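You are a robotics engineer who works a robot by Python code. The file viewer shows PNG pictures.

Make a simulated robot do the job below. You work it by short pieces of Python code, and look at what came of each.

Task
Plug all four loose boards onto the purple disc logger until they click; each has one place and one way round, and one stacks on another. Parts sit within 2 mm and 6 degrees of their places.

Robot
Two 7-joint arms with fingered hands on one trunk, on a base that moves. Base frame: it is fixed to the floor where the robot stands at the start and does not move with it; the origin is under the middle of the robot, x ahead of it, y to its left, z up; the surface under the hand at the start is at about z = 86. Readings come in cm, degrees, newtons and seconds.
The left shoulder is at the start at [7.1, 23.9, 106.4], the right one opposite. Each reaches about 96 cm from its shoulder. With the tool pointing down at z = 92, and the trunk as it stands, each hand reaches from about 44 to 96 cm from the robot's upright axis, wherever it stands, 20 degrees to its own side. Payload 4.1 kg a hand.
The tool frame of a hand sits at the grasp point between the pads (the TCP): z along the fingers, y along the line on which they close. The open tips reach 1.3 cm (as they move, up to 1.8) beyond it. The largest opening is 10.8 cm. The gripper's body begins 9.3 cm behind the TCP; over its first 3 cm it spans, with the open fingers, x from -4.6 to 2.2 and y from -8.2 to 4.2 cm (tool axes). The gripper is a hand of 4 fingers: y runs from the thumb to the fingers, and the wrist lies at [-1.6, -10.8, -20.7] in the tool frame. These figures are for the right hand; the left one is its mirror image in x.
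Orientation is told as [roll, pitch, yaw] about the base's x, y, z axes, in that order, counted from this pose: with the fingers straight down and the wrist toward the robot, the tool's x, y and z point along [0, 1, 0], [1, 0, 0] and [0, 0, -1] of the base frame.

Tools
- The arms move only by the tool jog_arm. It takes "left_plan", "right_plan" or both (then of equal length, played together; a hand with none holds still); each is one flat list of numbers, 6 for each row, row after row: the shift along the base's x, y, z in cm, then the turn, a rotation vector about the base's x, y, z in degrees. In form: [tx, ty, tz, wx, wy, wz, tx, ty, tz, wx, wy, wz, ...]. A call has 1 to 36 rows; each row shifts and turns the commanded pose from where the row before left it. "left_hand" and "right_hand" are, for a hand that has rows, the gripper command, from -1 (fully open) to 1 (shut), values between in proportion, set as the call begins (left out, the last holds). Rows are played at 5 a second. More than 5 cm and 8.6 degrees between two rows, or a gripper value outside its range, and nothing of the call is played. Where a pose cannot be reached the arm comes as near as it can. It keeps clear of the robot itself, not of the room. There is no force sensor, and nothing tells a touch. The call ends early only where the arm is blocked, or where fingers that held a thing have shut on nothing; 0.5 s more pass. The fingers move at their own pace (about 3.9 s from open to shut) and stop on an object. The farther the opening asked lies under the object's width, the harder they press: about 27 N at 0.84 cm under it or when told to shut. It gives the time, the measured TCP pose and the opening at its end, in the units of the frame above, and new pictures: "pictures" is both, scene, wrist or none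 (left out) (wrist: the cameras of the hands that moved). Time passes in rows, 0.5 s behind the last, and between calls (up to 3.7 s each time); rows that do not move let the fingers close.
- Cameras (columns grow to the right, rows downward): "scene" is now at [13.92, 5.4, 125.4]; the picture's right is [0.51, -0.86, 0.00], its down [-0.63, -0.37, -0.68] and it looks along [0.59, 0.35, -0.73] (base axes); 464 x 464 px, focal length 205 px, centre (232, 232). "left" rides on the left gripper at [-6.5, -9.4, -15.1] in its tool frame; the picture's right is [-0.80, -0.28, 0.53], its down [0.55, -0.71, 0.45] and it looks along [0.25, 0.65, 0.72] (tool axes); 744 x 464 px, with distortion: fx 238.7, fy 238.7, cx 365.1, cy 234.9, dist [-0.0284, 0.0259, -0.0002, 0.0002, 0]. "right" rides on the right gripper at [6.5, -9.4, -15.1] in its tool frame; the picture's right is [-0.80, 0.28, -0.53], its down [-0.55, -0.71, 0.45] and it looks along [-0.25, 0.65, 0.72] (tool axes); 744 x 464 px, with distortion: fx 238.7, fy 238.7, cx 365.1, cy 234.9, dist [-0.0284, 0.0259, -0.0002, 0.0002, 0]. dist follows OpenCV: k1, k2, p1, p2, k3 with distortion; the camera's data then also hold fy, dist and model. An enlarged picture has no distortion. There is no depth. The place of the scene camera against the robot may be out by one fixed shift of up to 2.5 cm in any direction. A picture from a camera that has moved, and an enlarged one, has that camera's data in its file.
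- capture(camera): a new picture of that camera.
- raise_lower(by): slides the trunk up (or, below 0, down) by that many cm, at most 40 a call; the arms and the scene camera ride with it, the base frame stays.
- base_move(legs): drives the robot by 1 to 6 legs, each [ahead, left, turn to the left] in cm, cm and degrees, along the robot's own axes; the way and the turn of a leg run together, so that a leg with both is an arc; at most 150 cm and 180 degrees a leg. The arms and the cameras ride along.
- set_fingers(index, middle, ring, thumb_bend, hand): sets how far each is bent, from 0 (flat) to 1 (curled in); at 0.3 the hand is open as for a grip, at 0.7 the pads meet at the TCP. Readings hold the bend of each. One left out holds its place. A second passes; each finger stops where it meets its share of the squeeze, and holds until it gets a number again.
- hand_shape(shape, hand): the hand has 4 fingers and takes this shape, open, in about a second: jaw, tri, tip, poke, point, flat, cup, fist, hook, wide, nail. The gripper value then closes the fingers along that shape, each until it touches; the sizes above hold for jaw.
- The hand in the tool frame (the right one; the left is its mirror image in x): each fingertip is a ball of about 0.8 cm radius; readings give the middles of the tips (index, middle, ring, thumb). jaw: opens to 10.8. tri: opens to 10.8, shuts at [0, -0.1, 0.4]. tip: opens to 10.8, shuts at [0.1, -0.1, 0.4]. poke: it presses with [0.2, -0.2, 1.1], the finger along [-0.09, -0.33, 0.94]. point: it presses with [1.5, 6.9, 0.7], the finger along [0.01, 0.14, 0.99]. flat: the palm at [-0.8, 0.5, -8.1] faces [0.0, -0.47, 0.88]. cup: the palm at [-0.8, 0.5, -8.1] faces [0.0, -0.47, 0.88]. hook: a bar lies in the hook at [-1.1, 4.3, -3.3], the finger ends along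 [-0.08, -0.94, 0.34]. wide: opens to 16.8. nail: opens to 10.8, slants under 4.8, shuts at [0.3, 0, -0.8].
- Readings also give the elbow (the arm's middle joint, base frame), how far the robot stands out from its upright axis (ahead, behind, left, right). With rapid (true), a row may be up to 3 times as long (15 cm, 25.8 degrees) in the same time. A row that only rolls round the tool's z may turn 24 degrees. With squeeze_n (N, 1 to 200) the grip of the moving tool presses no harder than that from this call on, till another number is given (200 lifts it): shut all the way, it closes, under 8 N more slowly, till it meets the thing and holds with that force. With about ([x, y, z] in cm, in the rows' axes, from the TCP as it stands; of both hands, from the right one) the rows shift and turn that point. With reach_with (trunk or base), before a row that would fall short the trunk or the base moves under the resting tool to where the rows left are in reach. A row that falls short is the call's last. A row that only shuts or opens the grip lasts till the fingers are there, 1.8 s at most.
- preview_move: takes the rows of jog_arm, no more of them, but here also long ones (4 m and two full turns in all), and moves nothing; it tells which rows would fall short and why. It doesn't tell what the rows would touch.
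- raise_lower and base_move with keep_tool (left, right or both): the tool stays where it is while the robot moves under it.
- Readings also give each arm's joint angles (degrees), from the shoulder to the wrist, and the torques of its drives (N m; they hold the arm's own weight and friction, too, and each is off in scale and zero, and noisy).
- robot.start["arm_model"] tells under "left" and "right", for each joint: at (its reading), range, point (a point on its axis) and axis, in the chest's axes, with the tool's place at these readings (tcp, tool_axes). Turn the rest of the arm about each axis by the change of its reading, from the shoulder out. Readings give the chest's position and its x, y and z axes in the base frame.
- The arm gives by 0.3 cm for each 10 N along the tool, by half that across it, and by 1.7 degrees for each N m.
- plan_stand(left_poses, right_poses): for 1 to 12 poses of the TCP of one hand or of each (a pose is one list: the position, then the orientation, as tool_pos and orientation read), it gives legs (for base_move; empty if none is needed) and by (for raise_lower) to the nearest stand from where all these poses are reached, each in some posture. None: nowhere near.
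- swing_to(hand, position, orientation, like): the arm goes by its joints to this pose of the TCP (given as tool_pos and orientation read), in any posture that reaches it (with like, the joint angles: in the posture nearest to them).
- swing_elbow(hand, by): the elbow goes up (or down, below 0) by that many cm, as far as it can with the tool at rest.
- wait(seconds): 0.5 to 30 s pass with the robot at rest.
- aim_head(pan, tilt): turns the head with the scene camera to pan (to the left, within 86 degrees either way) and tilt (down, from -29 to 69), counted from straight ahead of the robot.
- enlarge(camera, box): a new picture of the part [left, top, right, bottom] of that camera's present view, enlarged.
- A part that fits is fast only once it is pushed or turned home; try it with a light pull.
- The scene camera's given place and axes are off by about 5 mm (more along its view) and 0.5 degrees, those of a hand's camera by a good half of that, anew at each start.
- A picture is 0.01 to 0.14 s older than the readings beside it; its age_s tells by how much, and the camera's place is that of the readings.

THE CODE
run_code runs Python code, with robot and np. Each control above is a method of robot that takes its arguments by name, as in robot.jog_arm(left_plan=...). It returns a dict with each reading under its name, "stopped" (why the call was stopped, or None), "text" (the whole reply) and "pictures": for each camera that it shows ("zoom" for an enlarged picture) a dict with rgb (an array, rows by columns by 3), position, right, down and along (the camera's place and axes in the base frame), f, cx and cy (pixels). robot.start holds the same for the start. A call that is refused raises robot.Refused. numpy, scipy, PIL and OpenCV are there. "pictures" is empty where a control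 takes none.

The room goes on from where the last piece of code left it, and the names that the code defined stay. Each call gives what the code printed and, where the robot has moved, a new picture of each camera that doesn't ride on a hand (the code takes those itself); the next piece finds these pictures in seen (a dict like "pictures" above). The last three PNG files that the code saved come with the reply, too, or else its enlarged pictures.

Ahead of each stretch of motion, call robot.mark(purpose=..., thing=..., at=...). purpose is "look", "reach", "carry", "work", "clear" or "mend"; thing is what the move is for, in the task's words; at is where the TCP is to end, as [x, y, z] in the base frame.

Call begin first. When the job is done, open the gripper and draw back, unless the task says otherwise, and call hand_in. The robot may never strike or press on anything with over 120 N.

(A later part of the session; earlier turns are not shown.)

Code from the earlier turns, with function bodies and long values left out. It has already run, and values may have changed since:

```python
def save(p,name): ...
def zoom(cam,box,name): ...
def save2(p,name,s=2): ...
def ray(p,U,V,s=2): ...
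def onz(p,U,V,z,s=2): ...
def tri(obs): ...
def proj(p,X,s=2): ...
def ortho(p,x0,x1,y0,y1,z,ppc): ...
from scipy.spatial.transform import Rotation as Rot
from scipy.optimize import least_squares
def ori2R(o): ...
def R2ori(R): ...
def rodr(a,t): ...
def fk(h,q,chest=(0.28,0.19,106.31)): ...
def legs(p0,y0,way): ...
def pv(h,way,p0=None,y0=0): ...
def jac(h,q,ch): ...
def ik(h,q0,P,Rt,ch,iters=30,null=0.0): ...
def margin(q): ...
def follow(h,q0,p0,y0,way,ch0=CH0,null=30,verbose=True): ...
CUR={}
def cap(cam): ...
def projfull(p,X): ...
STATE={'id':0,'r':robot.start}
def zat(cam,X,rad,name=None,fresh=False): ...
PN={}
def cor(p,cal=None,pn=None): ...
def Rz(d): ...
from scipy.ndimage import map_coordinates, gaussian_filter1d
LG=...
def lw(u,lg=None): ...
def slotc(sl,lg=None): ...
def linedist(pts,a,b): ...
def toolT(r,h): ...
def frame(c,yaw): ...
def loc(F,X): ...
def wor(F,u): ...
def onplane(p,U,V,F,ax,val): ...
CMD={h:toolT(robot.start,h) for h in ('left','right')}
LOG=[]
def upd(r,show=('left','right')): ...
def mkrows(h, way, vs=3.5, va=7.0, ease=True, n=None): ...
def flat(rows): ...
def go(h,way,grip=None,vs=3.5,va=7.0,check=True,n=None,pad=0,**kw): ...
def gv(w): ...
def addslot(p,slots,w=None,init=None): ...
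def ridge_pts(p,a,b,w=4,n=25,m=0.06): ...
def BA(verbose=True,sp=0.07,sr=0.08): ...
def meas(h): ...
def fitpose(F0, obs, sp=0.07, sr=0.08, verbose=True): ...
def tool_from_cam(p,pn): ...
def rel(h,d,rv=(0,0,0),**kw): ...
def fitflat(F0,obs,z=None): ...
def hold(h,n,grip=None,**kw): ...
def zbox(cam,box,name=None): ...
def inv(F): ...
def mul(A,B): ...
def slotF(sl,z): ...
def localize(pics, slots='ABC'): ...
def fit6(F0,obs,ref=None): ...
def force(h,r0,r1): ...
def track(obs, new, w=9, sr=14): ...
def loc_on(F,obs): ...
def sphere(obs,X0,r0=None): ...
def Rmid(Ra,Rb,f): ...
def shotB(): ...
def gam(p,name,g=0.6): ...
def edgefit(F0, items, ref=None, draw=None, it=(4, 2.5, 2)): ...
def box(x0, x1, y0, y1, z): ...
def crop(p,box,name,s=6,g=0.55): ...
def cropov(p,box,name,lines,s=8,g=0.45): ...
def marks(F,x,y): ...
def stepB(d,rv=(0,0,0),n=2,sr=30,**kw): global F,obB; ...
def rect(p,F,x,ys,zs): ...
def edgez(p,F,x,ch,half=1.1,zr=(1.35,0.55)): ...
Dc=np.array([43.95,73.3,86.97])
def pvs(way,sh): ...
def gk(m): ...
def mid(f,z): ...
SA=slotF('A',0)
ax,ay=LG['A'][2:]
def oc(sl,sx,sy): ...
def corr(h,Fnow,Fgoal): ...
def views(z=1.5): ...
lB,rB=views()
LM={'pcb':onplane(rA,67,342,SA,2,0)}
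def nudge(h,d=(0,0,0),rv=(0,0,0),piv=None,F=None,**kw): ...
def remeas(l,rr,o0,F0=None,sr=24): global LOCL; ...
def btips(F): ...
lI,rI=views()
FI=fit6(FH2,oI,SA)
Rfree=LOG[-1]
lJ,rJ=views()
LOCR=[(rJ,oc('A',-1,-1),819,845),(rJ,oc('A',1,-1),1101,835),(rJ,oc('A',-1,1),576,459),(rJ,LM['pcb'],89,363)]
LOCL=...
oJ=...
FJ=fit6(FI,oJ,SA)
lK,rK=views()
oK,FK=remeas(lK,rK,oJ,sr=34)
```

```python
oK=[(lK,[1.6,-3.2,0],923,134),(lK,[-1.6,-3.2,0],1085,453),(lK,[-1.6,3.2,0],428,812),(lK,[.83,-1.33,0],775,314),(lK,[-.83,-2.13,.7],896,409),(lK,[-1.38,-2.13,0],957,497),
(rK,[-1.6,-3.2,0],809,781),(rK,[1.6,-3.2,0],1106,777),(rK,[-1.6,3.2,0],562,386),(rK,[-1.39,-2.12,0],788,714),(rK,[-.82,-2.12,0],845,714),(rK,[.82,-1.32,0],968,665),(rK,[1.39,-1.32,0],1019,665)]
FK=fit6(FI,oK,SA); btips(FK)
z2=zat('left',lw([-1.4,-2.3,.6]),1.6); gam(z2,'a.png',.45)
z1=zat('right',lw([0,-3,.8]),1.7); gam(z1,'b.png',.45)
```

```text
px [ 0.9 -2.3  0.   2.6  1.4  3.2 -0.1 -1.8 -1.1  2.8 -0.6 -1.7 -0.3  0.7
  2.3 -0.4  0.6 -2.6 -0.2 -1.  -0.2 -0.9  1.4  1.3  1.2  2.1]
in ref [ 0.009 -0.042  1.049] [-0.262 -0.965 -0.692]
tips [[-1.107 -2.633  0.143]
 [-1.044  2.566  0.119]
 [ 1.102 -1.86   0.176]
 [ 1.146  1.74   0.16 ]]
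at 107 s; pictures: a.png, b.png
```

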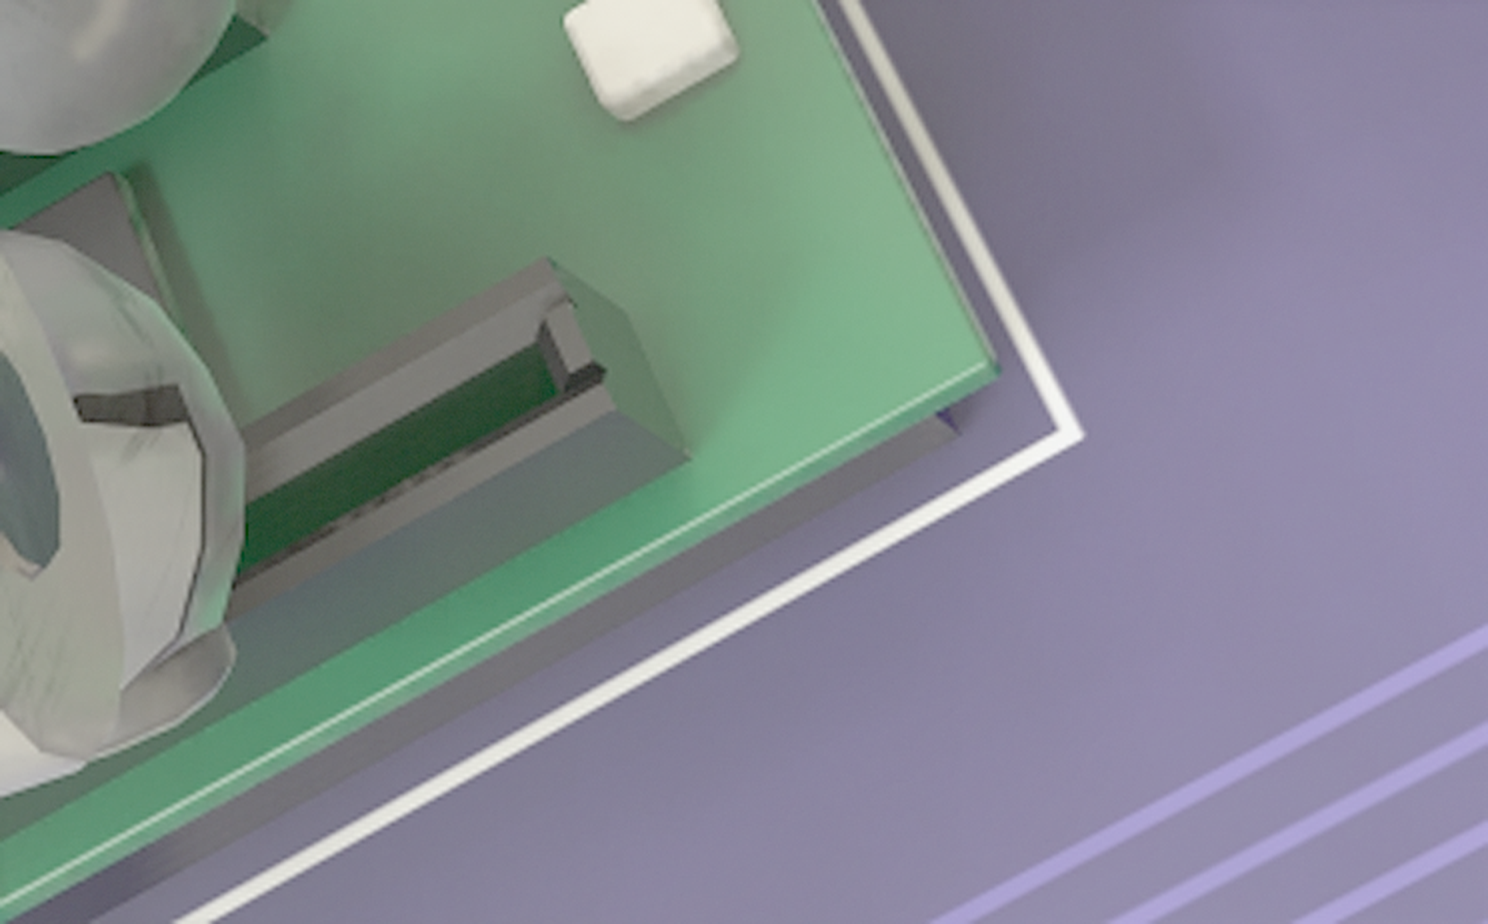

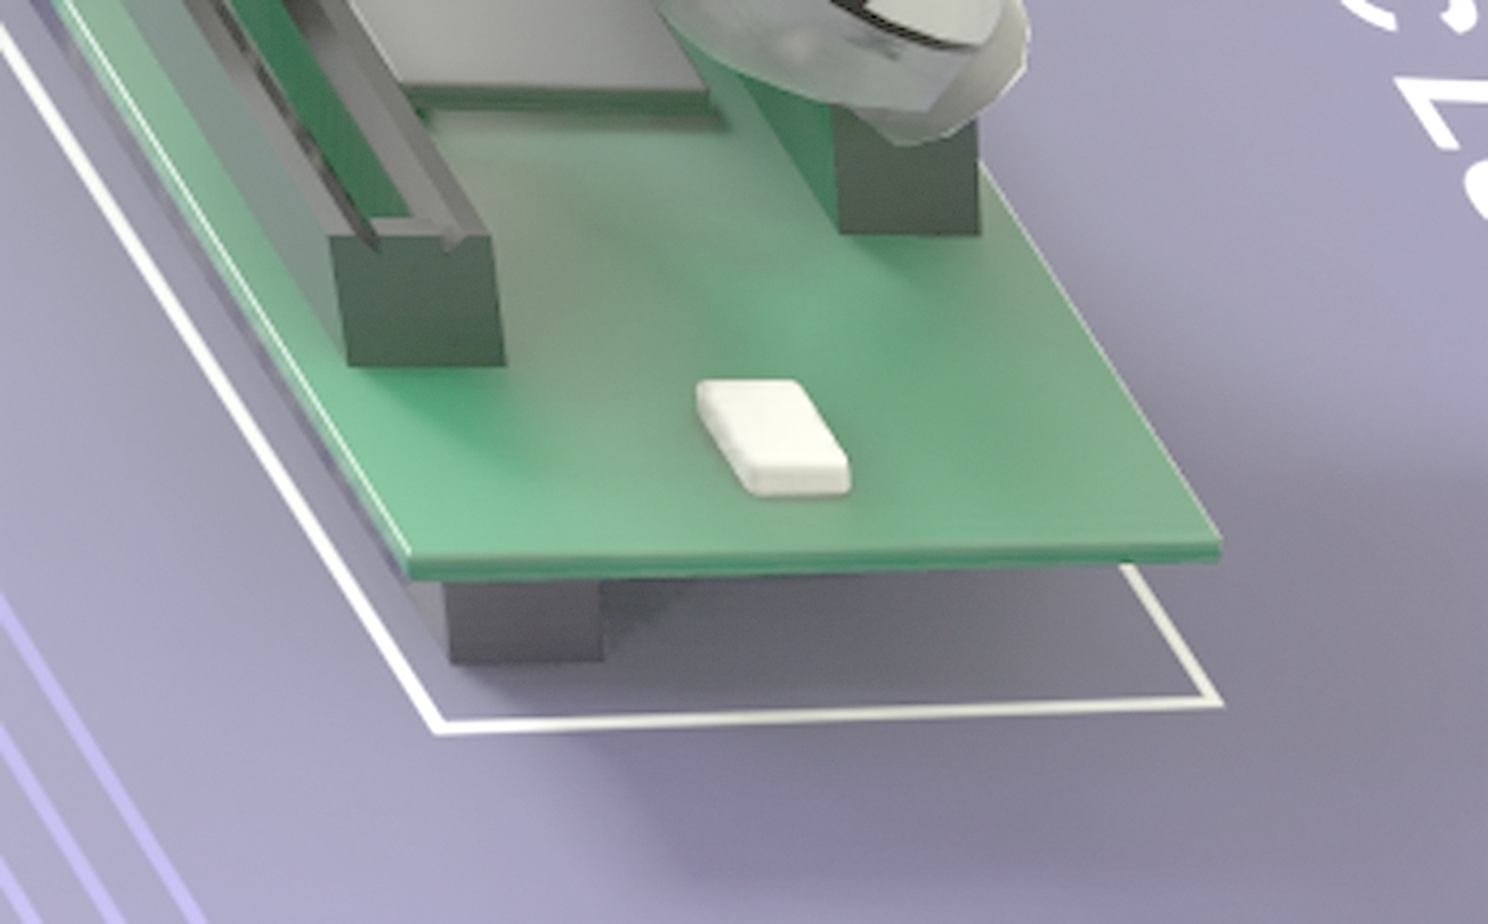

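```python
robot.mark(purpose='clear',thing='green board',at=[float(v) for v in lw([0,0,3.6])])
r=go('left',[(lw([0.13,0.1,3.6]),ori2R([0,0,6.6]))],n=4)
lL,rL=views()
```

```text
t 108.5 stopped None chest [0.45, -0.11, 134.41] base [0.06, 0.17, -0.2]
left [47.35, 13.06, 91.71] [0.0, 0.3, 6.6] w 0.21 cmd [47.5   13.441 91.836] [0.  0.  6.6]
  tips [[-0.95, 1.01, 0.31], [0.92, 0.96, 0.37], [2.69, -0.77, -6.04], [-0.06, -1.0, 0.43]] bend [0.69, 0.69, 0.95, 0.69]
  q [12.0, 27.2, -51.5, 127.1, -7.4, -95.7, 64.3] tau [10.27, 3.28, 4.53, 6.96, -1.39, 0.21, 0.0] elbow [17.32, 38.9, 100.46]
   left joints allow a turn about the tool's z of : [330.0, -50.0]
at 108 s; pictures: scene, a.png, b.png
```

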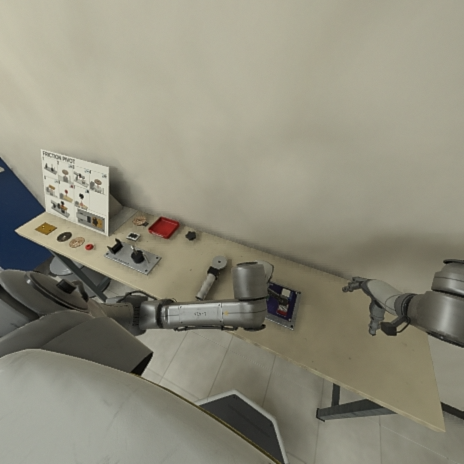

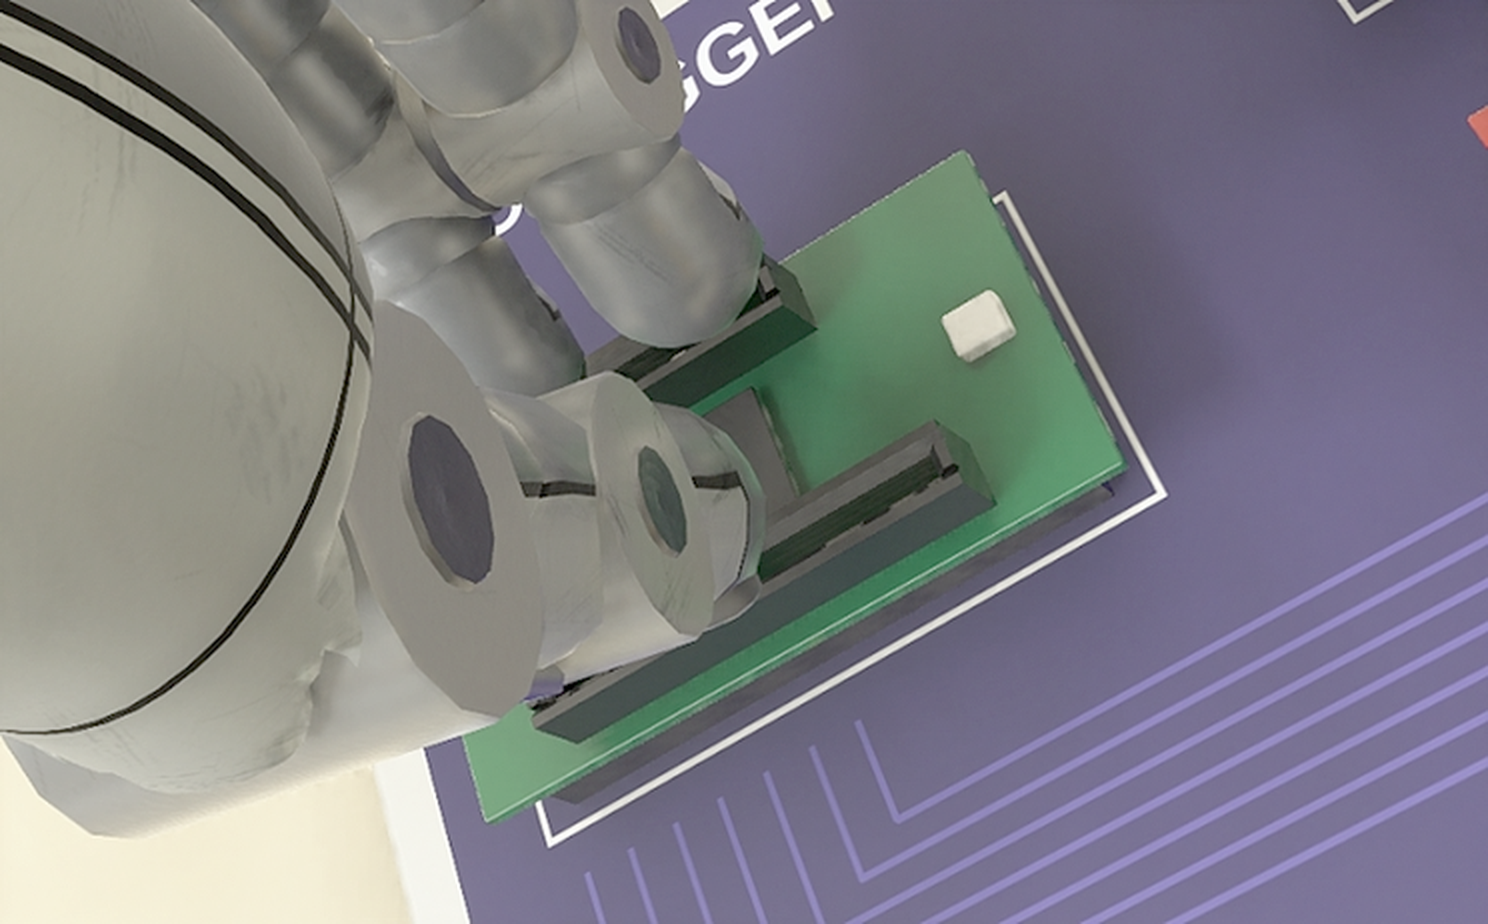

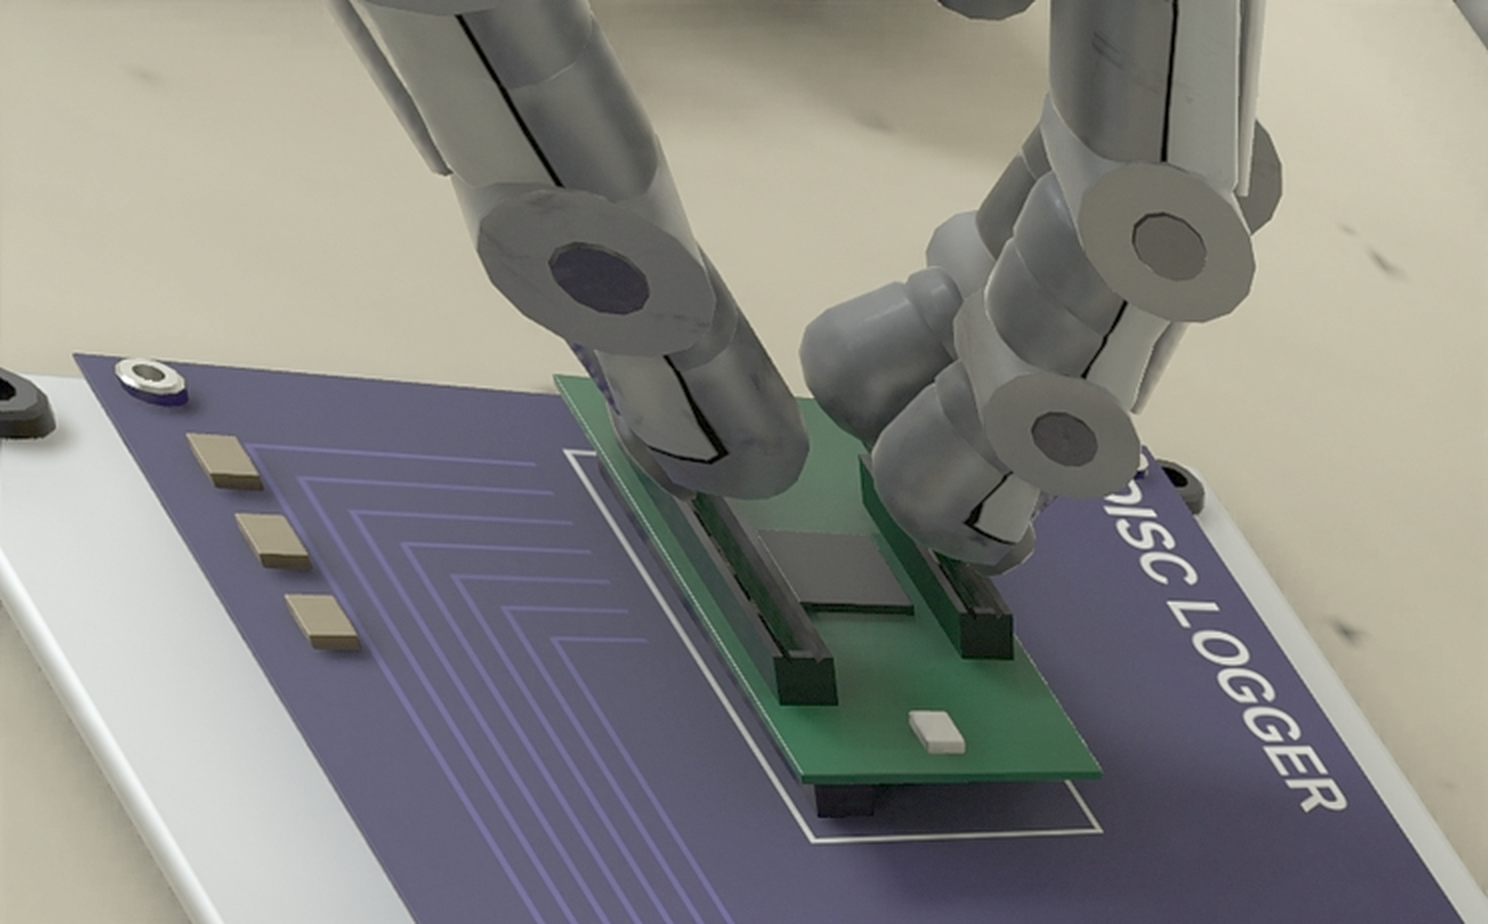

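```python
LOCR=track(LOCR,{'right':rL},w=14,sr=30); loc_on(SA,LOCR)
LOCL=[(lL,oc('A',1,-1),1004,195),(lL,oc('A',-1,-1),1163,494),(lL,oc('A',-1,1),551,844),(lL,oc('B',-1,1),1356,20)]; loc_on(SA,LOCL)
oL2=[(lL,[1.6,-3.2,0],963,150),(lL,[-1.6,-3.2,0],1123,461),(lL,[-1.6,3.2,0],484,820),(lL,[.83,-1.33,0],818,328),(lL,[-.83,-2.13,.7],936,419),(lL,[-1.38,-2.13,0],996,505),(lL,[-1.38,2.13,0],579,744),
(rL,[-1.6,-3.2,0],802,774),(rL,[1.6,-3.2,0],1102,771),(rL,[-1.6,3.2,0],553,374),(rL,[-1.39,-2.12,0],780,705),(rL,[-.82,-2.12,0],837,705),(rL,[.82,-1.32,0],962,657),(rL,[1.39,-1.32,0],1013,658)]
FL=fit6(FI,oL2,SA); btips(FL)
print(onplane(lL,1468,118,SA,2,1.03)-LG['C'][[0,1,0]]*[1,1,0])
E4=lambda a,b,z=0:[([-a,-b,z],[a,-b,z]),([a,-b,z],[a,b,z]),([a,b,z],[-a,b,z]),([-a,b,z],[-a,-b,z])]
for nm,(l_,r_,F_) in {'K':(lK,rK,FK),'L':(lL,rL,FL)}.items():
    print(nm,[loc(SA,tri([(cor(o[0]),o[2],o[3]) for o in (oK if nm=='K' else oL2) if list(o[1])==m])[0]) for m in ([1.6,-3.2,0],[-1.6,-3.2,0],[-1.6,3.2,0])])
```

```text
('right', 61) [-0.027  0.016 -0.046 -0.016 -0.033  0.006] [-0.1 -0.3  0.1  0.3  0.1  0.8 -0.1 -0.6]
('left', 61) [ 0.069  0.181  0.111 -0.009  0.039  0.07 ] [ 0.5  0.6 -0.4  0.9 -0.1 -1.2  0.1 -0.1]
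px [-1.1 -1.5 -0.5  1.7  1.8  2.3  0.2 -1.2 -0.9  2.3  1.1 -1.8 -1.6 -2.
 -1.3 -0.1  0.7 -0.7 -0.8 -1.7 -0.4 -0.2  0.2  0.2  0.8  1.9  1.   2. ]
in ref [ 0.013 -0.027  1.057] [-0.088 -0.363 -0.511]
tips [[-1.104 -2.619  0.154]
 [-1.058  2.581  0.146]
 [ 1.103 -1.839  0.167]
 [ 1.135  1.761  0.162]]
[2.016 1.51  1.03 ]
K [array([ 1.557, -3.243,  1.073]), array([-1.627, -3.237,  1.064]), array([-1.535,  3.191,  0.974])]
L [array([ 1.575, -3.241,  1.06 ]), array([-1.608, -3.224,  1.061]), array([-1.535,  3.209,  1.012])]
at 108 s; pictures: none, as the robot has not moved
```

```python
localize([lL],'A'); localize([rL],'A')
def scan(p,F,a,b,nrm,w=.12,n=10,mode='green',seg=.15):
    # offsets (along nrm) of the strongest edge from the model line a-b
    q=cor(p); a=np.array(a,float);b=np.array(b,float);nrm=np.array(nrm,float); t=(b-a)/np.linalg.norm(b-a); ss=np.arange(-w,w,.002); out=[]
    im=p['rgb'].astype(float); ch=im[...,1]-.5*(im[...,0]+im[...,2]) if mode=='green' else im.mean(2)
    for s in np.linspace(0,1,n):
        pr=0
        for k in np.linspace(-seg,seg,15):
            uv=proj(q,wor(F,a+(b-a)*s+t*k+ss[:,None]*nrm),1); pr=pr+map_coordinates(ch,[uv[:,1]-.5,uv[:,0]-.5],order=1)
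        g=gaussian_filter1d(pr,5,order=0 if mode=='ridge' else 1); out.append(ss[(g if mode=='ridge' else np.abs(g)).argmax()])
    return np.round(out,3)
S1=slotF('A',1.03)
for nm,(l_,r_) in {'J':(lJ,rJ),'K':(lK,rK),'L':(lL,rL)}.items():
    print(nm)
    print(' L outline',scan(l_,SA,[-ax,-2.9,0],[-ax,2.9,0],[1,0,0],mode='ridge'))
    print(' L pcb bot',scan(l_,S1,[-1.6,-2.9,-.16],[-1.6,2.9,-.16],[1,0,0]))
    print(' R outline',scan(r_,SA,[-ax,-2.9,0],[-ax,2.9,0],[1,0,0],mode='ridge'))
    print(' R pcb bot',scan(r_,S1,[-1.6,-2.9,-.16],[-1.6,2.9,-.16],[1,0,0]))
    print(' R end out',scan(r_,SA,[-1.3,-ay,0],[1.3,-ay,0],[0,1,0],mode='ridge',n=6))
    print(' R end bot',scan(r_,S1,[-1.3,-3.2,-.16],[1.3,-3.2,-.16],[0,1,0],n=6))
    print(' L end out',scan(l_,SA,[-1.3,-ay,0],[1.3,-ay,0],[0,1,0],mode='ridge',n=6))
    print(' L end bot',scan(l_,S1,[-1.3,-3.2,-.16],[1.3,-3.2,-.16],[0,1,0],n=6))
```

```text
loc ('left', 61) [ 0.036  0.145 -0.028 -0.016  0.032  0.082] n [5, 25] rms px 0.04023107478798107
loc ('right', 61) [-0.056  0.016 -0.036 -0.02  -0.032  0.033] n [5, 25] rms px 0.04904481840019428
J
 L outline [-0.002 -0.004 -0.002 -0.002 -0.002 -0.002  0.    -0.002  0.     0.   ]
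 L pcb bot [-0.04  -0.034 -0.028 -0.022 -0.016 -0.008 -0.002  0.004  0.01   0.016]
 R outline [0.004 0.004 0.004 0.004 0.004 0.004 0.004 0.004 0.004 0.004]
 R pcb bot [-0.032 -0.03  -0.024 -0.02  -0.012 -0.008  0.002  0.002  0.014  0.02 ]
 R end out [-0.004 -0.01  -0.006 -0.002  0.004  0.   ]
 R end bot [-0.018  0.     0.022  0.044  0.062  0.084]
 L end out [-0.008 -0.008 -0.008 -0.01  -0.01  -0.01 ]
 L end bot [-0.012 -0.018 -0.022 -0.026 -0.022 -0.026]
K
 L outline [-0.002 -0.004 -0.004 -0.002 -0.002  0.    -0.002  0.     0.     0.   ]
 L pcb bot [-0.026 -0.02  -0.012 -0.008 -0.002  0.008  0.012  0.02   0.028  0.034]
 R outline [0.002 0.002 0.002 0.002 0.002 0.002 0.002 0.002 0.002 0.002]
 R pcb bot [-0.024 -0.018 -0.018 -0.006 -0.006  0.006  0.01   0.012  0.016  0.028]
 R end out [ 0.    -0.004 -0.004  0.     0.004  0.008]
 R end bot [-0.026 -0.032 -0.018 -0.02  -0.004  0.012]
 L end out [-0.008 -0.008 -0.008 -0.008 -0.008 -0.008]
 L end bot [-0.02  -0.022 -0.028 -0.034 -0.038 -0.04 ]
L
 L outline [ 0.    -0.002  0.    -0.002 -0.002 -0.002 -0.002 -0.002 -0.002 -0.002]
 L pcb bot [0.002 0.008 0.012 0.016 0.02  0.026 0.032 0.036 0.042 0.046]
 R outline [ 0.002  0.     0.     0.     0.    -0.002 -0.002 -0.002 -0.002 -0.004]
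 R pcb bot [-0.006  0.004  0.     0.008  0.012  0.018  0.02   0.024  0.03   0.042]
 R end out [-0.002  0.     0.002  0.004  0.008  0.012]
 R end bot [ 0.014  0.008  0.016  0.012 -0.002  0.016]
 L end out [-0.002 -0.002  0.     0.     0.002  0.002]
 L end bot [ 0.004 -0.002 -0.01  -0.014 -0.024 -0.026]
at 108 s; pictures: none, as the robot has not moved
```

```python
lBC=zat('left',lw([0,-8.4,.5]),5.0); rBC=zat('right',lw([0,-8.4,.5]),5.0); gam(lBC,'a.png'); gam(rBC,'b.png')
localize([lL,lBC],'ABC'); localize([rL,rBC],'ABC')
def scan(p,F,a,b,nrm,w=.12,n=10,mode='green',seg=.15):
    q=cor(p); a=np.array(a,float);b=np.array(b,float);nrm=np.array(nrm,float); t=(b-a)/np.linalg.norm(b-a); ss=np.arange(-w,w,.002); out=[]
    im=p['rgb'].astype(float); ch={'green':im[...,1]-.5*(im[...,0]+im[...,2]),'red':im[...,0]-im[...,2],'blue':im[...,1]+im[...,2]*.5-1.5*im[...,0]}.get(mode,im.mean(2))
    for s in np.linspace(0,1,n):
        pr=0
        for k in np.linspace(-seg,seg,15):
            uv=proj(q,wor(F,a+(b-a)*s+t*k+ss[:,None]*nrm),1); pr=pr+map_coordinates(ch,[uv[:,1]-.5,uv[:,0]-.5],order=1)
        g=gaussian_filter1d(pr,5,order=0 if mode=='ridge' else 1); out.append(ss[(g if mode=='ridge' else np.abs(g)).argmax()])
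    return np.round(out,3)
def sil(p,F,hx,hy,mode,n=6):
    c=loc(F,cor(p)['position'])
    for axn,sg in ((0,-1),(0,1),(1,-1),(1,1)):
        h=(hx,hy); z=-.16 if sg*c[axn]>h[axn] else 0; a=np.zeros(3);b=np.zeros(3);nn=np.zeros(3)
        a[axn]=b[axn]=sg*h[axn]; a[1-axn]=-h[1-axn]+.3; b[1-axn]=h[1-axn]-.3; a[2]=b[2]=z; nn[axn]=1
        print('  ',p['cam'],'xy'[axn],sg,'z',z,scan(p,F,a,b,nn,n=n,mode=mode))
for sl,hx,hy,md,ps in (('C',2.0,1.5,'red',(lBC,rBC)),('B',1.4,1.8,'blue',(lBC,rBC)),('A',1.6,3.2,'green',(lL,rL))):
    print(md)
    for p in ps: sil(p,slotF(sl,1.03),hx,hy,md)
```

```text
loc ('left', 61) [ 0.  0.  0.  0.  0. -0.] n [3, 3, 3] rms px 1.824453056706841
loc ('right', 61) [ 0.     0.025 -0.061 -0.118 -0.127  0.11 ] n [4, 25, 10, 12, 3, 25, 25, 4, 25, 25] rms px 0.06358365845888457
red
   left x -1 z -0.16 [-0.074 -0.074 -0.074 -0.076 -0.076 -0.078]
   left x 1 z 0 [-0.104 -0.104 -0.104 -0.104 -0.104 -0.104]
   left y -1 z 0 [-0.094 -0.094 -0.094 -0.094 -0.092 -0.09 ]
   left y 1 z -0.16 [-0.054 -0.05  -0.048 -0.046 -0.046 -0.044]
   right x -1 z -0.16 [0.012 0.012 0.012 0.01  0.012 0.016]
   right x 1 z 0 [0.008 0.01  0.008 0.008 0.008 0.084]
   right y -1 z -0.16 [0.046 0.042 0.04  0.04  0.04  0.04 ]
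   right y 1 z 0 [0.04  0.052 0.056 0.056 0.038 0.098]
blue
   left x -1 z -0.16 [-0.046 -0.066 -0.062 -0.062 -0.04   0.048]
   left x 1 z 0 [-0.092 -0.052 -0.1    0.008 -0.098  0.062]
   left y -1 z 0 [-0.088  0.102 -0.092  0.102  0.102 -0.092]
   left y 1 z 0 [-0.048 -0.048 -0.042 -0.044 -0.042 -0.046]
   right x -1 z -0.16 [0.01  0.006 0.006 0.004 0.008 0.008]
   right x 1 z 0 [-0.02  -0.01   0.042  0.004  0.094 -0.1  ]
   right y -1 z -0.16 [0.016 0.012 0.016 0.012 0.018 0.016]
   right y 1 z 0 [ 0.01   0.042  0.086  0.07  -0.026 -0.004]
green
   left x -1 z -0.16 [-0.106 -0.108  0.022  0.014  0.014  0.058]
   left x 1 z 0 [-0.028 -0.088 -0.074  0.072 -0.04  -0.044]
   left y -1 z -0.16 [-0.028 -0.034 -0.038 -0.044 -0.054 -0.05 ]
   left y 1 z 0 [ 0.034  0.034 -0.004  0.082 -0.01  -0.092]
   right x -1 z -0.16 [-0.008  0.     0.01   0.024  0.03   0.046]
   right x 1 z 0 [-0.014 -0.002  0.078  0.026  0.014 -0.096]
   right y -1 z -0.16 [ 0.01   0.002  0.008  0.002 -0.014  0.002]
   right y 1 z 0 [-0.008 -0.104  0.07  -0.082 -0.04   0.056]
at 108 s; pictures: a.png, b.png
```

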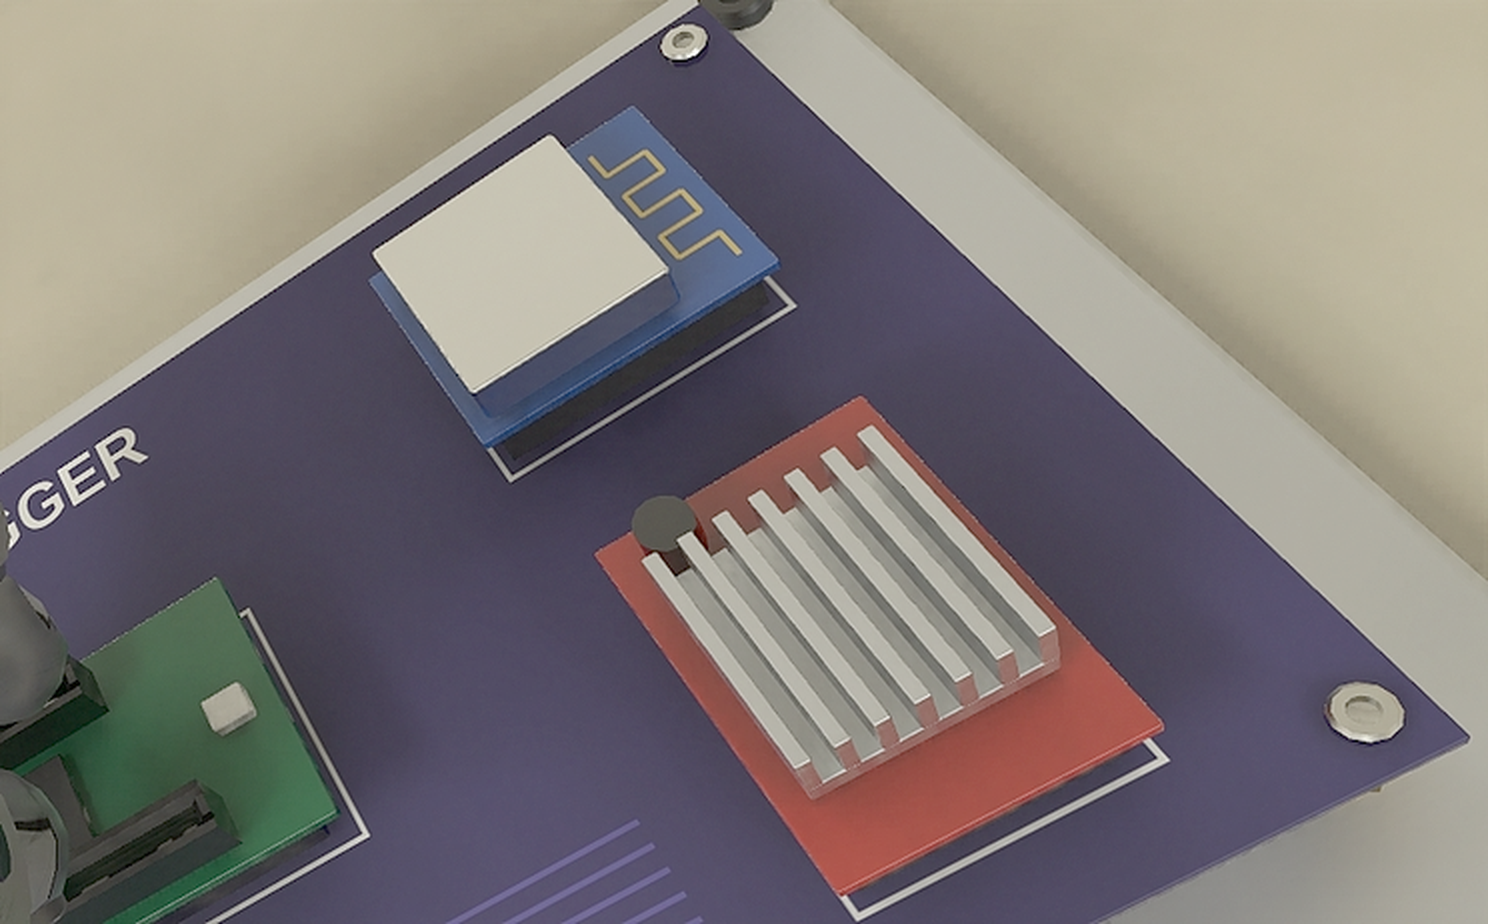

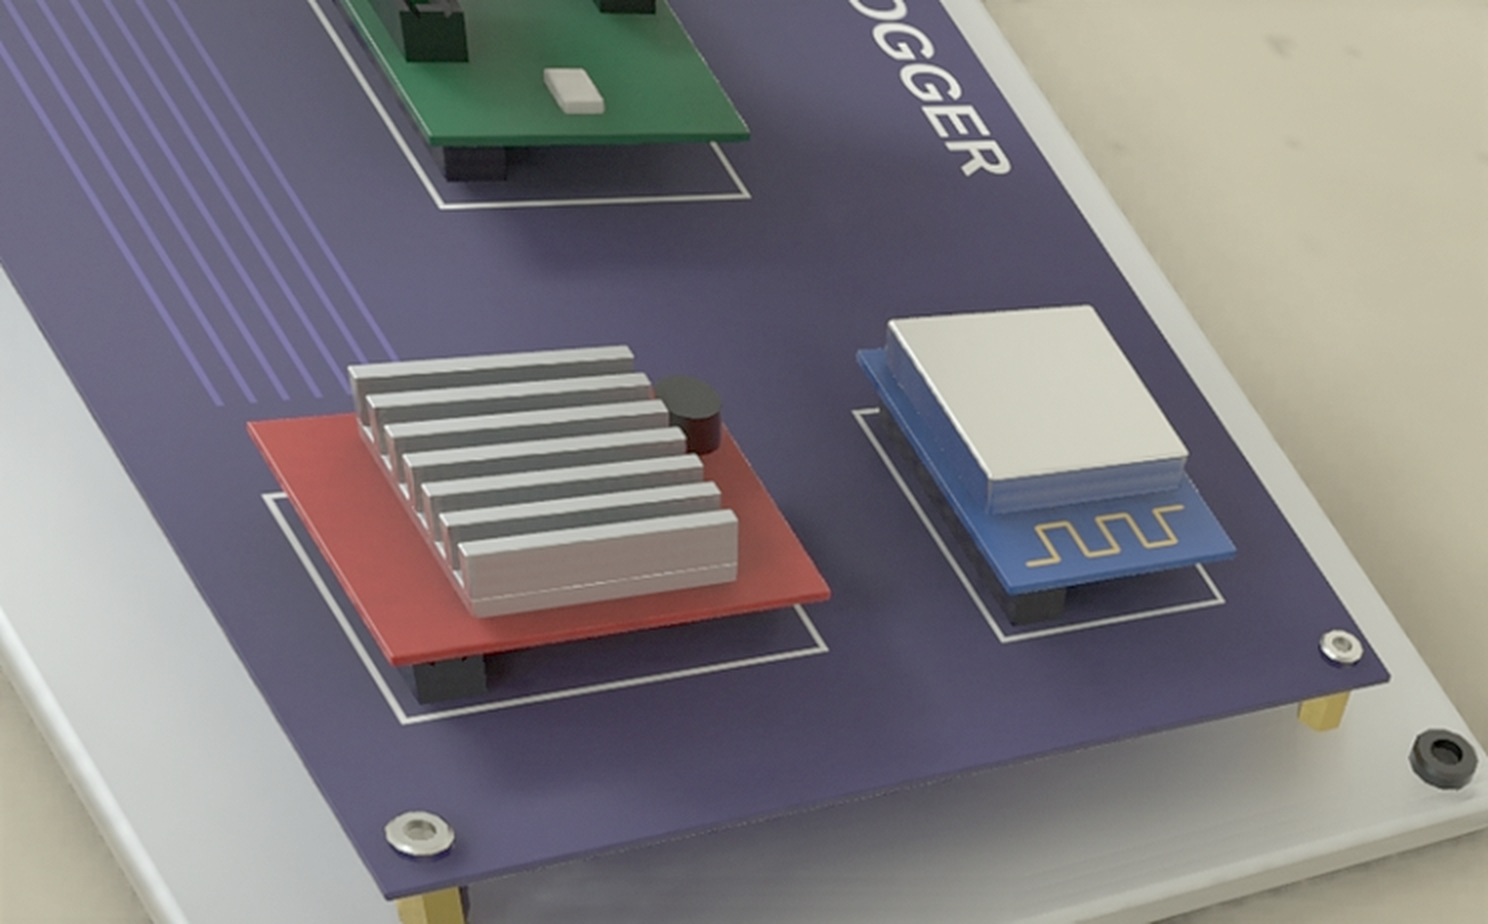

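```python
loc_on(SA,LOCL+[(lBC,oc('B',-1,1),511,479),(lBC,oc('B',-1,-1),794,304),(lBC,oc('C',-1,1),858,917),(lBC,oc('C',-1,-1),1166,759)])
def edge_obs(p,F,a,b,nn,mode,n=6,w=.1):
    a=np.array(a,float);b=np.array(b,float);nn=np.array(nn,float); o=scan(p,F,a,b,nn,n=n,mode=mode,w=w)
    return proj(cor(p),wor(F,[a+(b-a)*s+nn*v for s,v in zip(np.linspace(0,1,n),o)]),1)
def side(hx,hy,axn,sg,z=0,m=.3,rng=None):
    h=(hx,hy); a=np.zeros(3);b=np.zeros(3);nn=np.zeros(3); a[axn]=b[axn]=sg*h[axn]; a[1-axn],b[1-axn]=rng or (-h[1-axn]+m,h[1-axn]-m); a[2]=b[2]=z; nn[axn]=1; return a,b,nn
def loc_lines(items):
    p=items[0][0]; key=(p['cam'],p['sid']); ob=[]
    for p,sl,axn,sg in items:
        F=slotF(sl,0); a,b,nn=side(*LG[sl][2:],axn,sg); ob.append((p,wor(F,[a,b]),edge_obs(p,F,a,b,nn,'ridge',w=.07)))
    s=least_squares(lambda x:np.concatenate([linedist(pts,*proj(cor(p,None,{key:x}),ab,1))/.15 for p,ab,pts in ob]+[x/([.12]*3+[.1]*3)]),PN[key],loss='soft_l1'); PN[key]=s.x; print(key,s.x,'rms',np.std(s.fun[:-6])*.15)
def board_lines(F0,hx,hy,mode,items,ref):
    ob=[]
    for it in items:
        p,axn,sg=it[:3]; c=loc(F0,cor(p)['position']); z=-.16 if sg*c[axn]>(hx,hy)[axn] else 0
        a,b,nn=side(hx,hy,axn,sg,z,rng=it[3] if len(it)>3 else None); ob.append((p,[a,b],edge_obs(p,F0,a,b,nn,mode)))
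    def un(x): return (F0[0]+x[:3],Rot.from_rotvec(np.radians(x[3:6])).as_matrix()@F0[1])
    f=lambda x:[linedist(pts,*proj(cor(p),wor(un(x),ab),1)) for p,ab,pts in ob]
    s=least_squares(lambda x:np.concatenate(f(x)),np.zeros(6),loss='soft_l1',f_scale=.3); E=mul(inv(ref),un(s.x))
    print(mode,E[0],Rot.from_matrix(E[1]).as_euler('xyz',degrees=True),[round(float(np.median(v)),2) for v in f(s.x)]); return un(s.x)
loc_lines([(lL,'A',0,-1),(lL,'A',1,-1),(lBC,'B',0,-1),(lBC,'C',0,-1)])
loc_lines([(rL,'A',0,-1),(rL,'A',1,-1),(rBC,'B',0,-1),(rBC,'C',0,-1),(rBC,'B',1,-1),(rBC,'C',1,-1)])
board_lines(slotF('C',1.05),2,1.5,'red',[(lBC,0,-1),(lBC,1,-1),(lBC,1,1),(lBC,0,1,(-1.2,0)),(rBC,0,-1),(rBC,1,-1),(rBC,0,1,(-1.2,.5))],slotF('C',0))
board_lines(slotF('B',1.05),1.4,1.8,'blue',[(lBC,0,-1),(lBC,1,-1),(lBC,1,1),(rBC,0,-1),(rBC,1,-1)],slotF('B',0))
board_lines(slotF('A',1.05),1.6,3.2,'green',[(lL,0,-1),(lL,1,-1),(lL,0,1,(-2.9,-1.6)),(rL,0,-1),(rL,1,-1),(rL,0,1,(-2.9,-1.6))],SA);
```

```text
('left', 61) [ 0.084  0.187  0.132 -0.004  0.022  0.111] [ 0.2  0.1 -0.3  0.6 -0.4 -0.8  0.1 -1.   0.8 -0.2 -0.2  1.6  0.6 -0.
 -0.6  0.3]
('left', 61) [ 0.08   0.189  0.13  -0.004  0.03   0.097] rms 0.041795322264971284
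('right', 61) [ 0.009  0.044 -0.053 -0.095 -0.153  0.14 ] rms 0.04127889813271119
red [0.008 0.031 1.052] [0.411 0.429 0.053] [0.15, 0.13, -0.08, -0.06, -0.11, 0.05, -0.04]
blue [0.013 0.024 1.02 ] [ 0.07  -0.051  0.039] [0.05, 0.03, -0.07, -0.04, -0.0]
green [ 0.014 -0.016  1.042] [-0.155  0.245 -0.578] [0.03, 0.01, 0.01, -0.01, -0.02, -0.07]
at 108 s; pictures: none, as the robot has not moved
```

```python
rH2=zat('right',lw([-2,0,7]),8); gam(rH2,'a.png')
sD2=zat('scene',[39,73,88],9); gam(sD2,'b.png')
cands=[(k,v['cam'],v['sid']) for k,v in list(globals().items()) if isinstance(v,dict) and 'rgb' in v and 'cam' in v and 'sid' in v and 'dist' not in v and (lambda u:0<u[0]<2*v['rgb'].shape[1] and 0<u[1]<2*v['rgb'].shape[0] and (np.array([37,73,90])-v['position'])@v['along']>0)(proj(cor(v),np.array([37,73,90.])))]
print(cands)
```

```text
[('zw3', 'scene', 0), ('z_', 'scene', 0), ('sD', 'scene', 44), ('sD2', 'scene', 61)]
at 108 s; pictures: a.png, b.png
```

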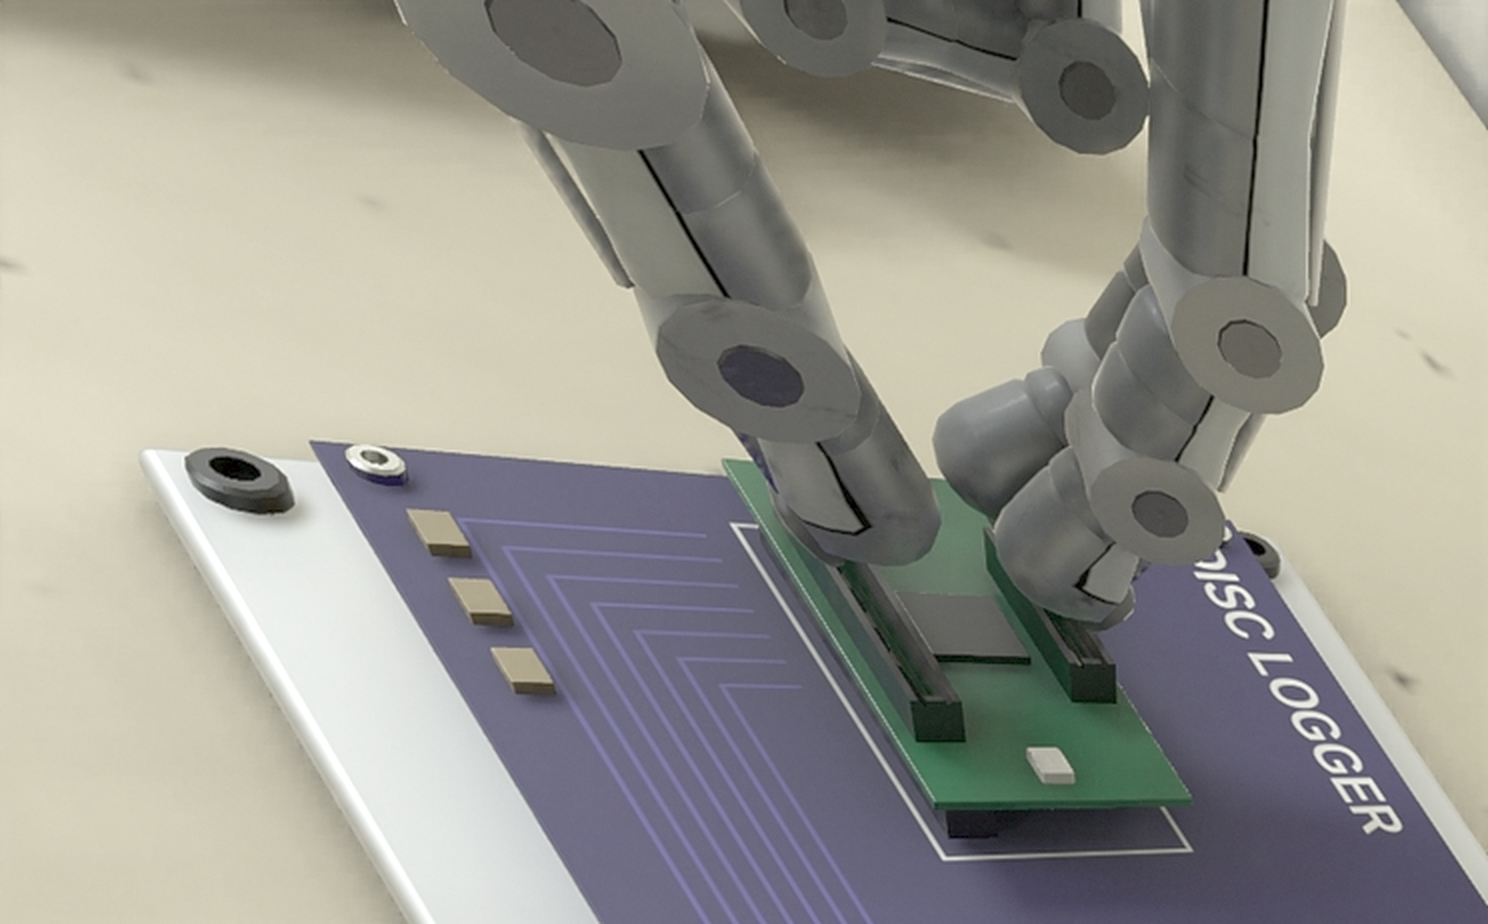

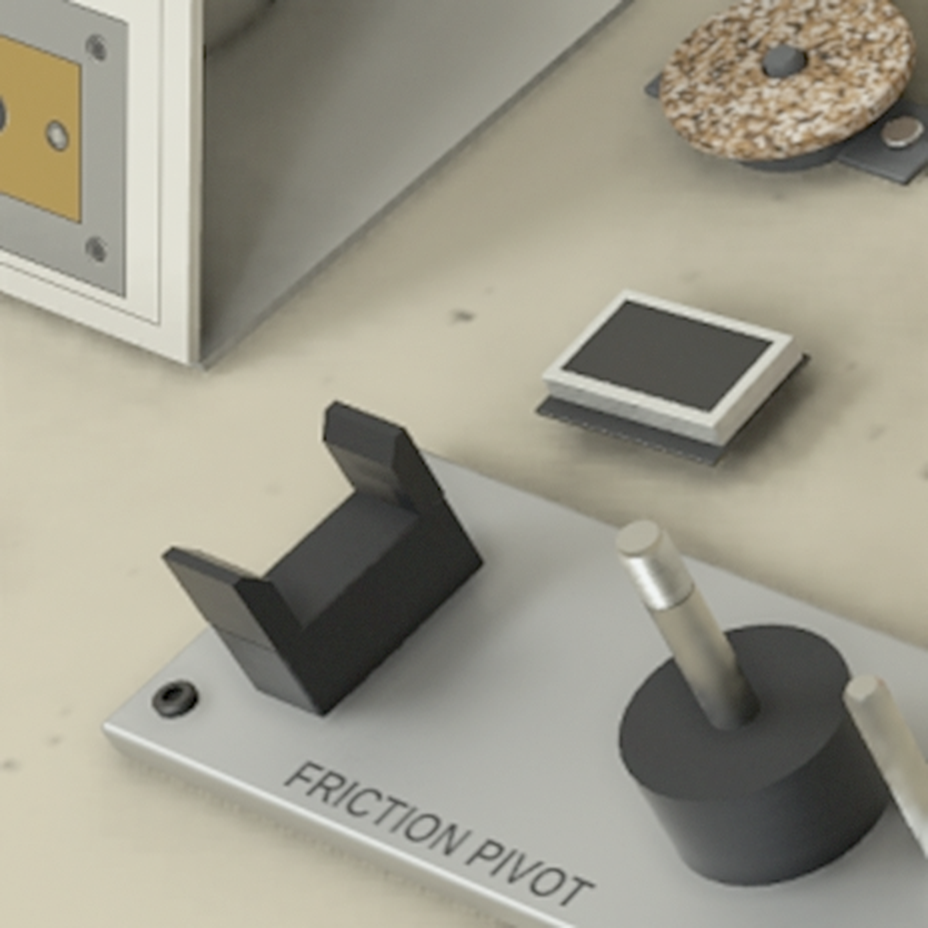

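```python
W0=(np.zeros(3),np.eye(3))
FDp=frame(Dc,11.5)
oDs=[(sD2,[-1.48,2.3,.72],541,377),(sD2,[1.48,2.3,.72],626,290),(sD2,[1.48,-2.3,.72],793,338),(sD2,[-1.48,-2.3,.72],714,428)]
FDp,yD=fitflat(FDp,oDs,z=86.99)
base=onplane(sD2,483,563,W0,2,86.92); print('cradle base',base,loc(FDp,base))
Fc=frame(base,6.5); print('top',onplane(sD2,407,430,Fc,1,0),onplane(sD2,407,430,Fc,0,0)); h=onplane(sD2,407,430,Fc,1,0)[2]
print([loc(FDp,wor(Fc,onplane(sD2,U,V,Fc,2,h))) for U,V in [(407,430),(337,401)]])
print('plate edge',[loc(FDp,onplane(sD2,U,V,W0,2,86.92)) for U,V in [(425,452),(615,527),(927,650)]])
print('stand',[onplane(sD2,U,V,W0,2,86.12) for U,V in [(205,370),(630,3)]])
print('disc holder',[loc(FDp,onplane(sD2,U,V,W0,2,86.2)) for U,V in [(790,170),(908,183)]])
for p,pts_,lp in ((rH2,[(762,376),(657,345),(700,420),(553,28),(398,5),(440,70),(520,120),(628,288)],lL),(rI,[(346,228),(207,178),(245,255),(395,380),(480,468)],lI),(rB,[(450,302),(323,265),(290,192),(195,8)],lB)):
    T_=tool_from_cam(lp,PN); print([onplane(p,U,V,T_,0,-1.0).round(2).tolist() for U,V in pts_])
```

```text
[44.034 73.163 11.634] [ 3.6  2.1  0.9  1.2 -1.9 -1.5 -2.5 -1.6]
cradle base [37.956 72.622 86.92 ] [-6.062  0.695 -0.07 ]
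top [0.09  0.    4.405] [ 0.    -0.183  4.581]
[array([-5.972,  0.687,  4.335]), array([-5.763,  2.715,  4.335])]
plate edge [array([-3.745,  4.183, -0.07 ]), array([-4.234, -1.44 , -0.07 ]), array([ -4.996, -10.249,  -0.07 ])]
stand [array([38.932, 84.061, 86.12 ]), array([52.973, 85.664, 86.12 ])]
disc holder [array([ 7.299,  2.57 , -0.79 ]), array([ 7.843, -0.503, -0.79 ])]
[[-1.0, -2.12, -1.8], [-1.0, -3.03, -2.02], [-1.0, -2.78, -1.16], [-1.0, -3.3, -5.17], [-1.0, -4.4, -5.08], [-1.0, -4.23, -4.56], [-1.0, -3.72, -4.22], [-1.0, -3.17, -2.63]]
[[-1.0, -3.82, -1.96], [-1.0, -4.68, -2.28], [-1.0, -4.59, -1.59], [-1.0, -3.77, -0.45], [-1.0, -3.29, 0.48]]
[[-1.0, -3.29, -1.93], [-1.0, -4.16, -2.17], [-1.0, -4.23, -2.85], [-1.0, -4.48, -4.38]]
at 108 s; pictures: none, as the robot has not moved
```

```python
Dc=FDp[0].copy()
robot.mark(purpose='reach',thing='display board',at=[float(v) for v in Dc+[0,0,0.9]])
ph=Dc+[0.15,0.1,3.8]
way=[([47.4,14.5,95.5],6.6),([46.8,24,99],7.5),([45.2,62,99],10.5),([44.5,71.8,95.5],11.6),(ph+[0,0,2],11.6),(ph,11.6)]
r=STATE['r']; q,w,o=follow('left',r['left_joint angles'],CMD['left'][0],6.6,way,ch0=r['chest position'])
r=go('left',way,grip=gv(4.15),squeeze_n=5)
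if r:
    cap('left'); save2(CUR['left'],'a.png')
    lP=zat('left',Dc+[0,0,1.3],5.0); gam(lP,'b.png'); sP=zat('scene',Dc+[-1,0,2],8); gam(sP,'c.png')
```

```text
[47.4 14.5 95.5] 6.6 [  13.   28.  -48.  132.   -4. -101.   61.] m 12 elbow [ 18.  39. 101.]
   [46.8 24.  99. ] 7.5 [  8.  38. -34. 140.   6. -99.  57.] m 4 elbow [ 15.  46. 104.]
   [45.2 62.  99. ] 10.5 [-24.  71.   8. 113.  51. -49.  30.] m 4 elbow [  0.  60. 123.]
   [44.5 71.8 95.5] 11.6 [-20.  72.   5.  95.  65. -41.  13.] m 35 elbow [  2.  60. 123.]
   [44.184 73.263 92.79 ] 11.6 [-18.  71.   3.  90.  67. -39.   8.] m 47 elbow [  3.  60. 122.]
   [44.184 73.263 90.79 ] 11.6 [-16.  69.   1.  88.  66. -38.   7.] m 49 elbow [  3.  59. 121.]
t 114.0 stopped None chest [0.31, 0.17, 134.5] base [0.06, 0.17, -0.2]
left [44.15, 72.9, 90.88] [0.0, 0.1, 11.7] w 4.15 cmd [44.184 73.263 90.79 ] [ 0.   0.  11.6]
  tips [[-1.07, 2.78, 0.37], [0.8, 2.8, 0.37], [2.69, -0.77, -6.04], [0.23, -2.94, 0.29]] bend [0.55, 0.55, 0.95, 0.55]
  q [-17.0, 66.1, 4.2, 90.0, 62.9, -40.6, 7.2] tau [4.7, 21.05, 9.78, 2.44, -0.92, 0.77, 0.02] elbow [2.02, 58.62, 119.26]
   left joints allow a turn about the tool's z of : [80.0, -180.0]
at 114 s; pictures: scene, a.png, b.png, c.png
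```

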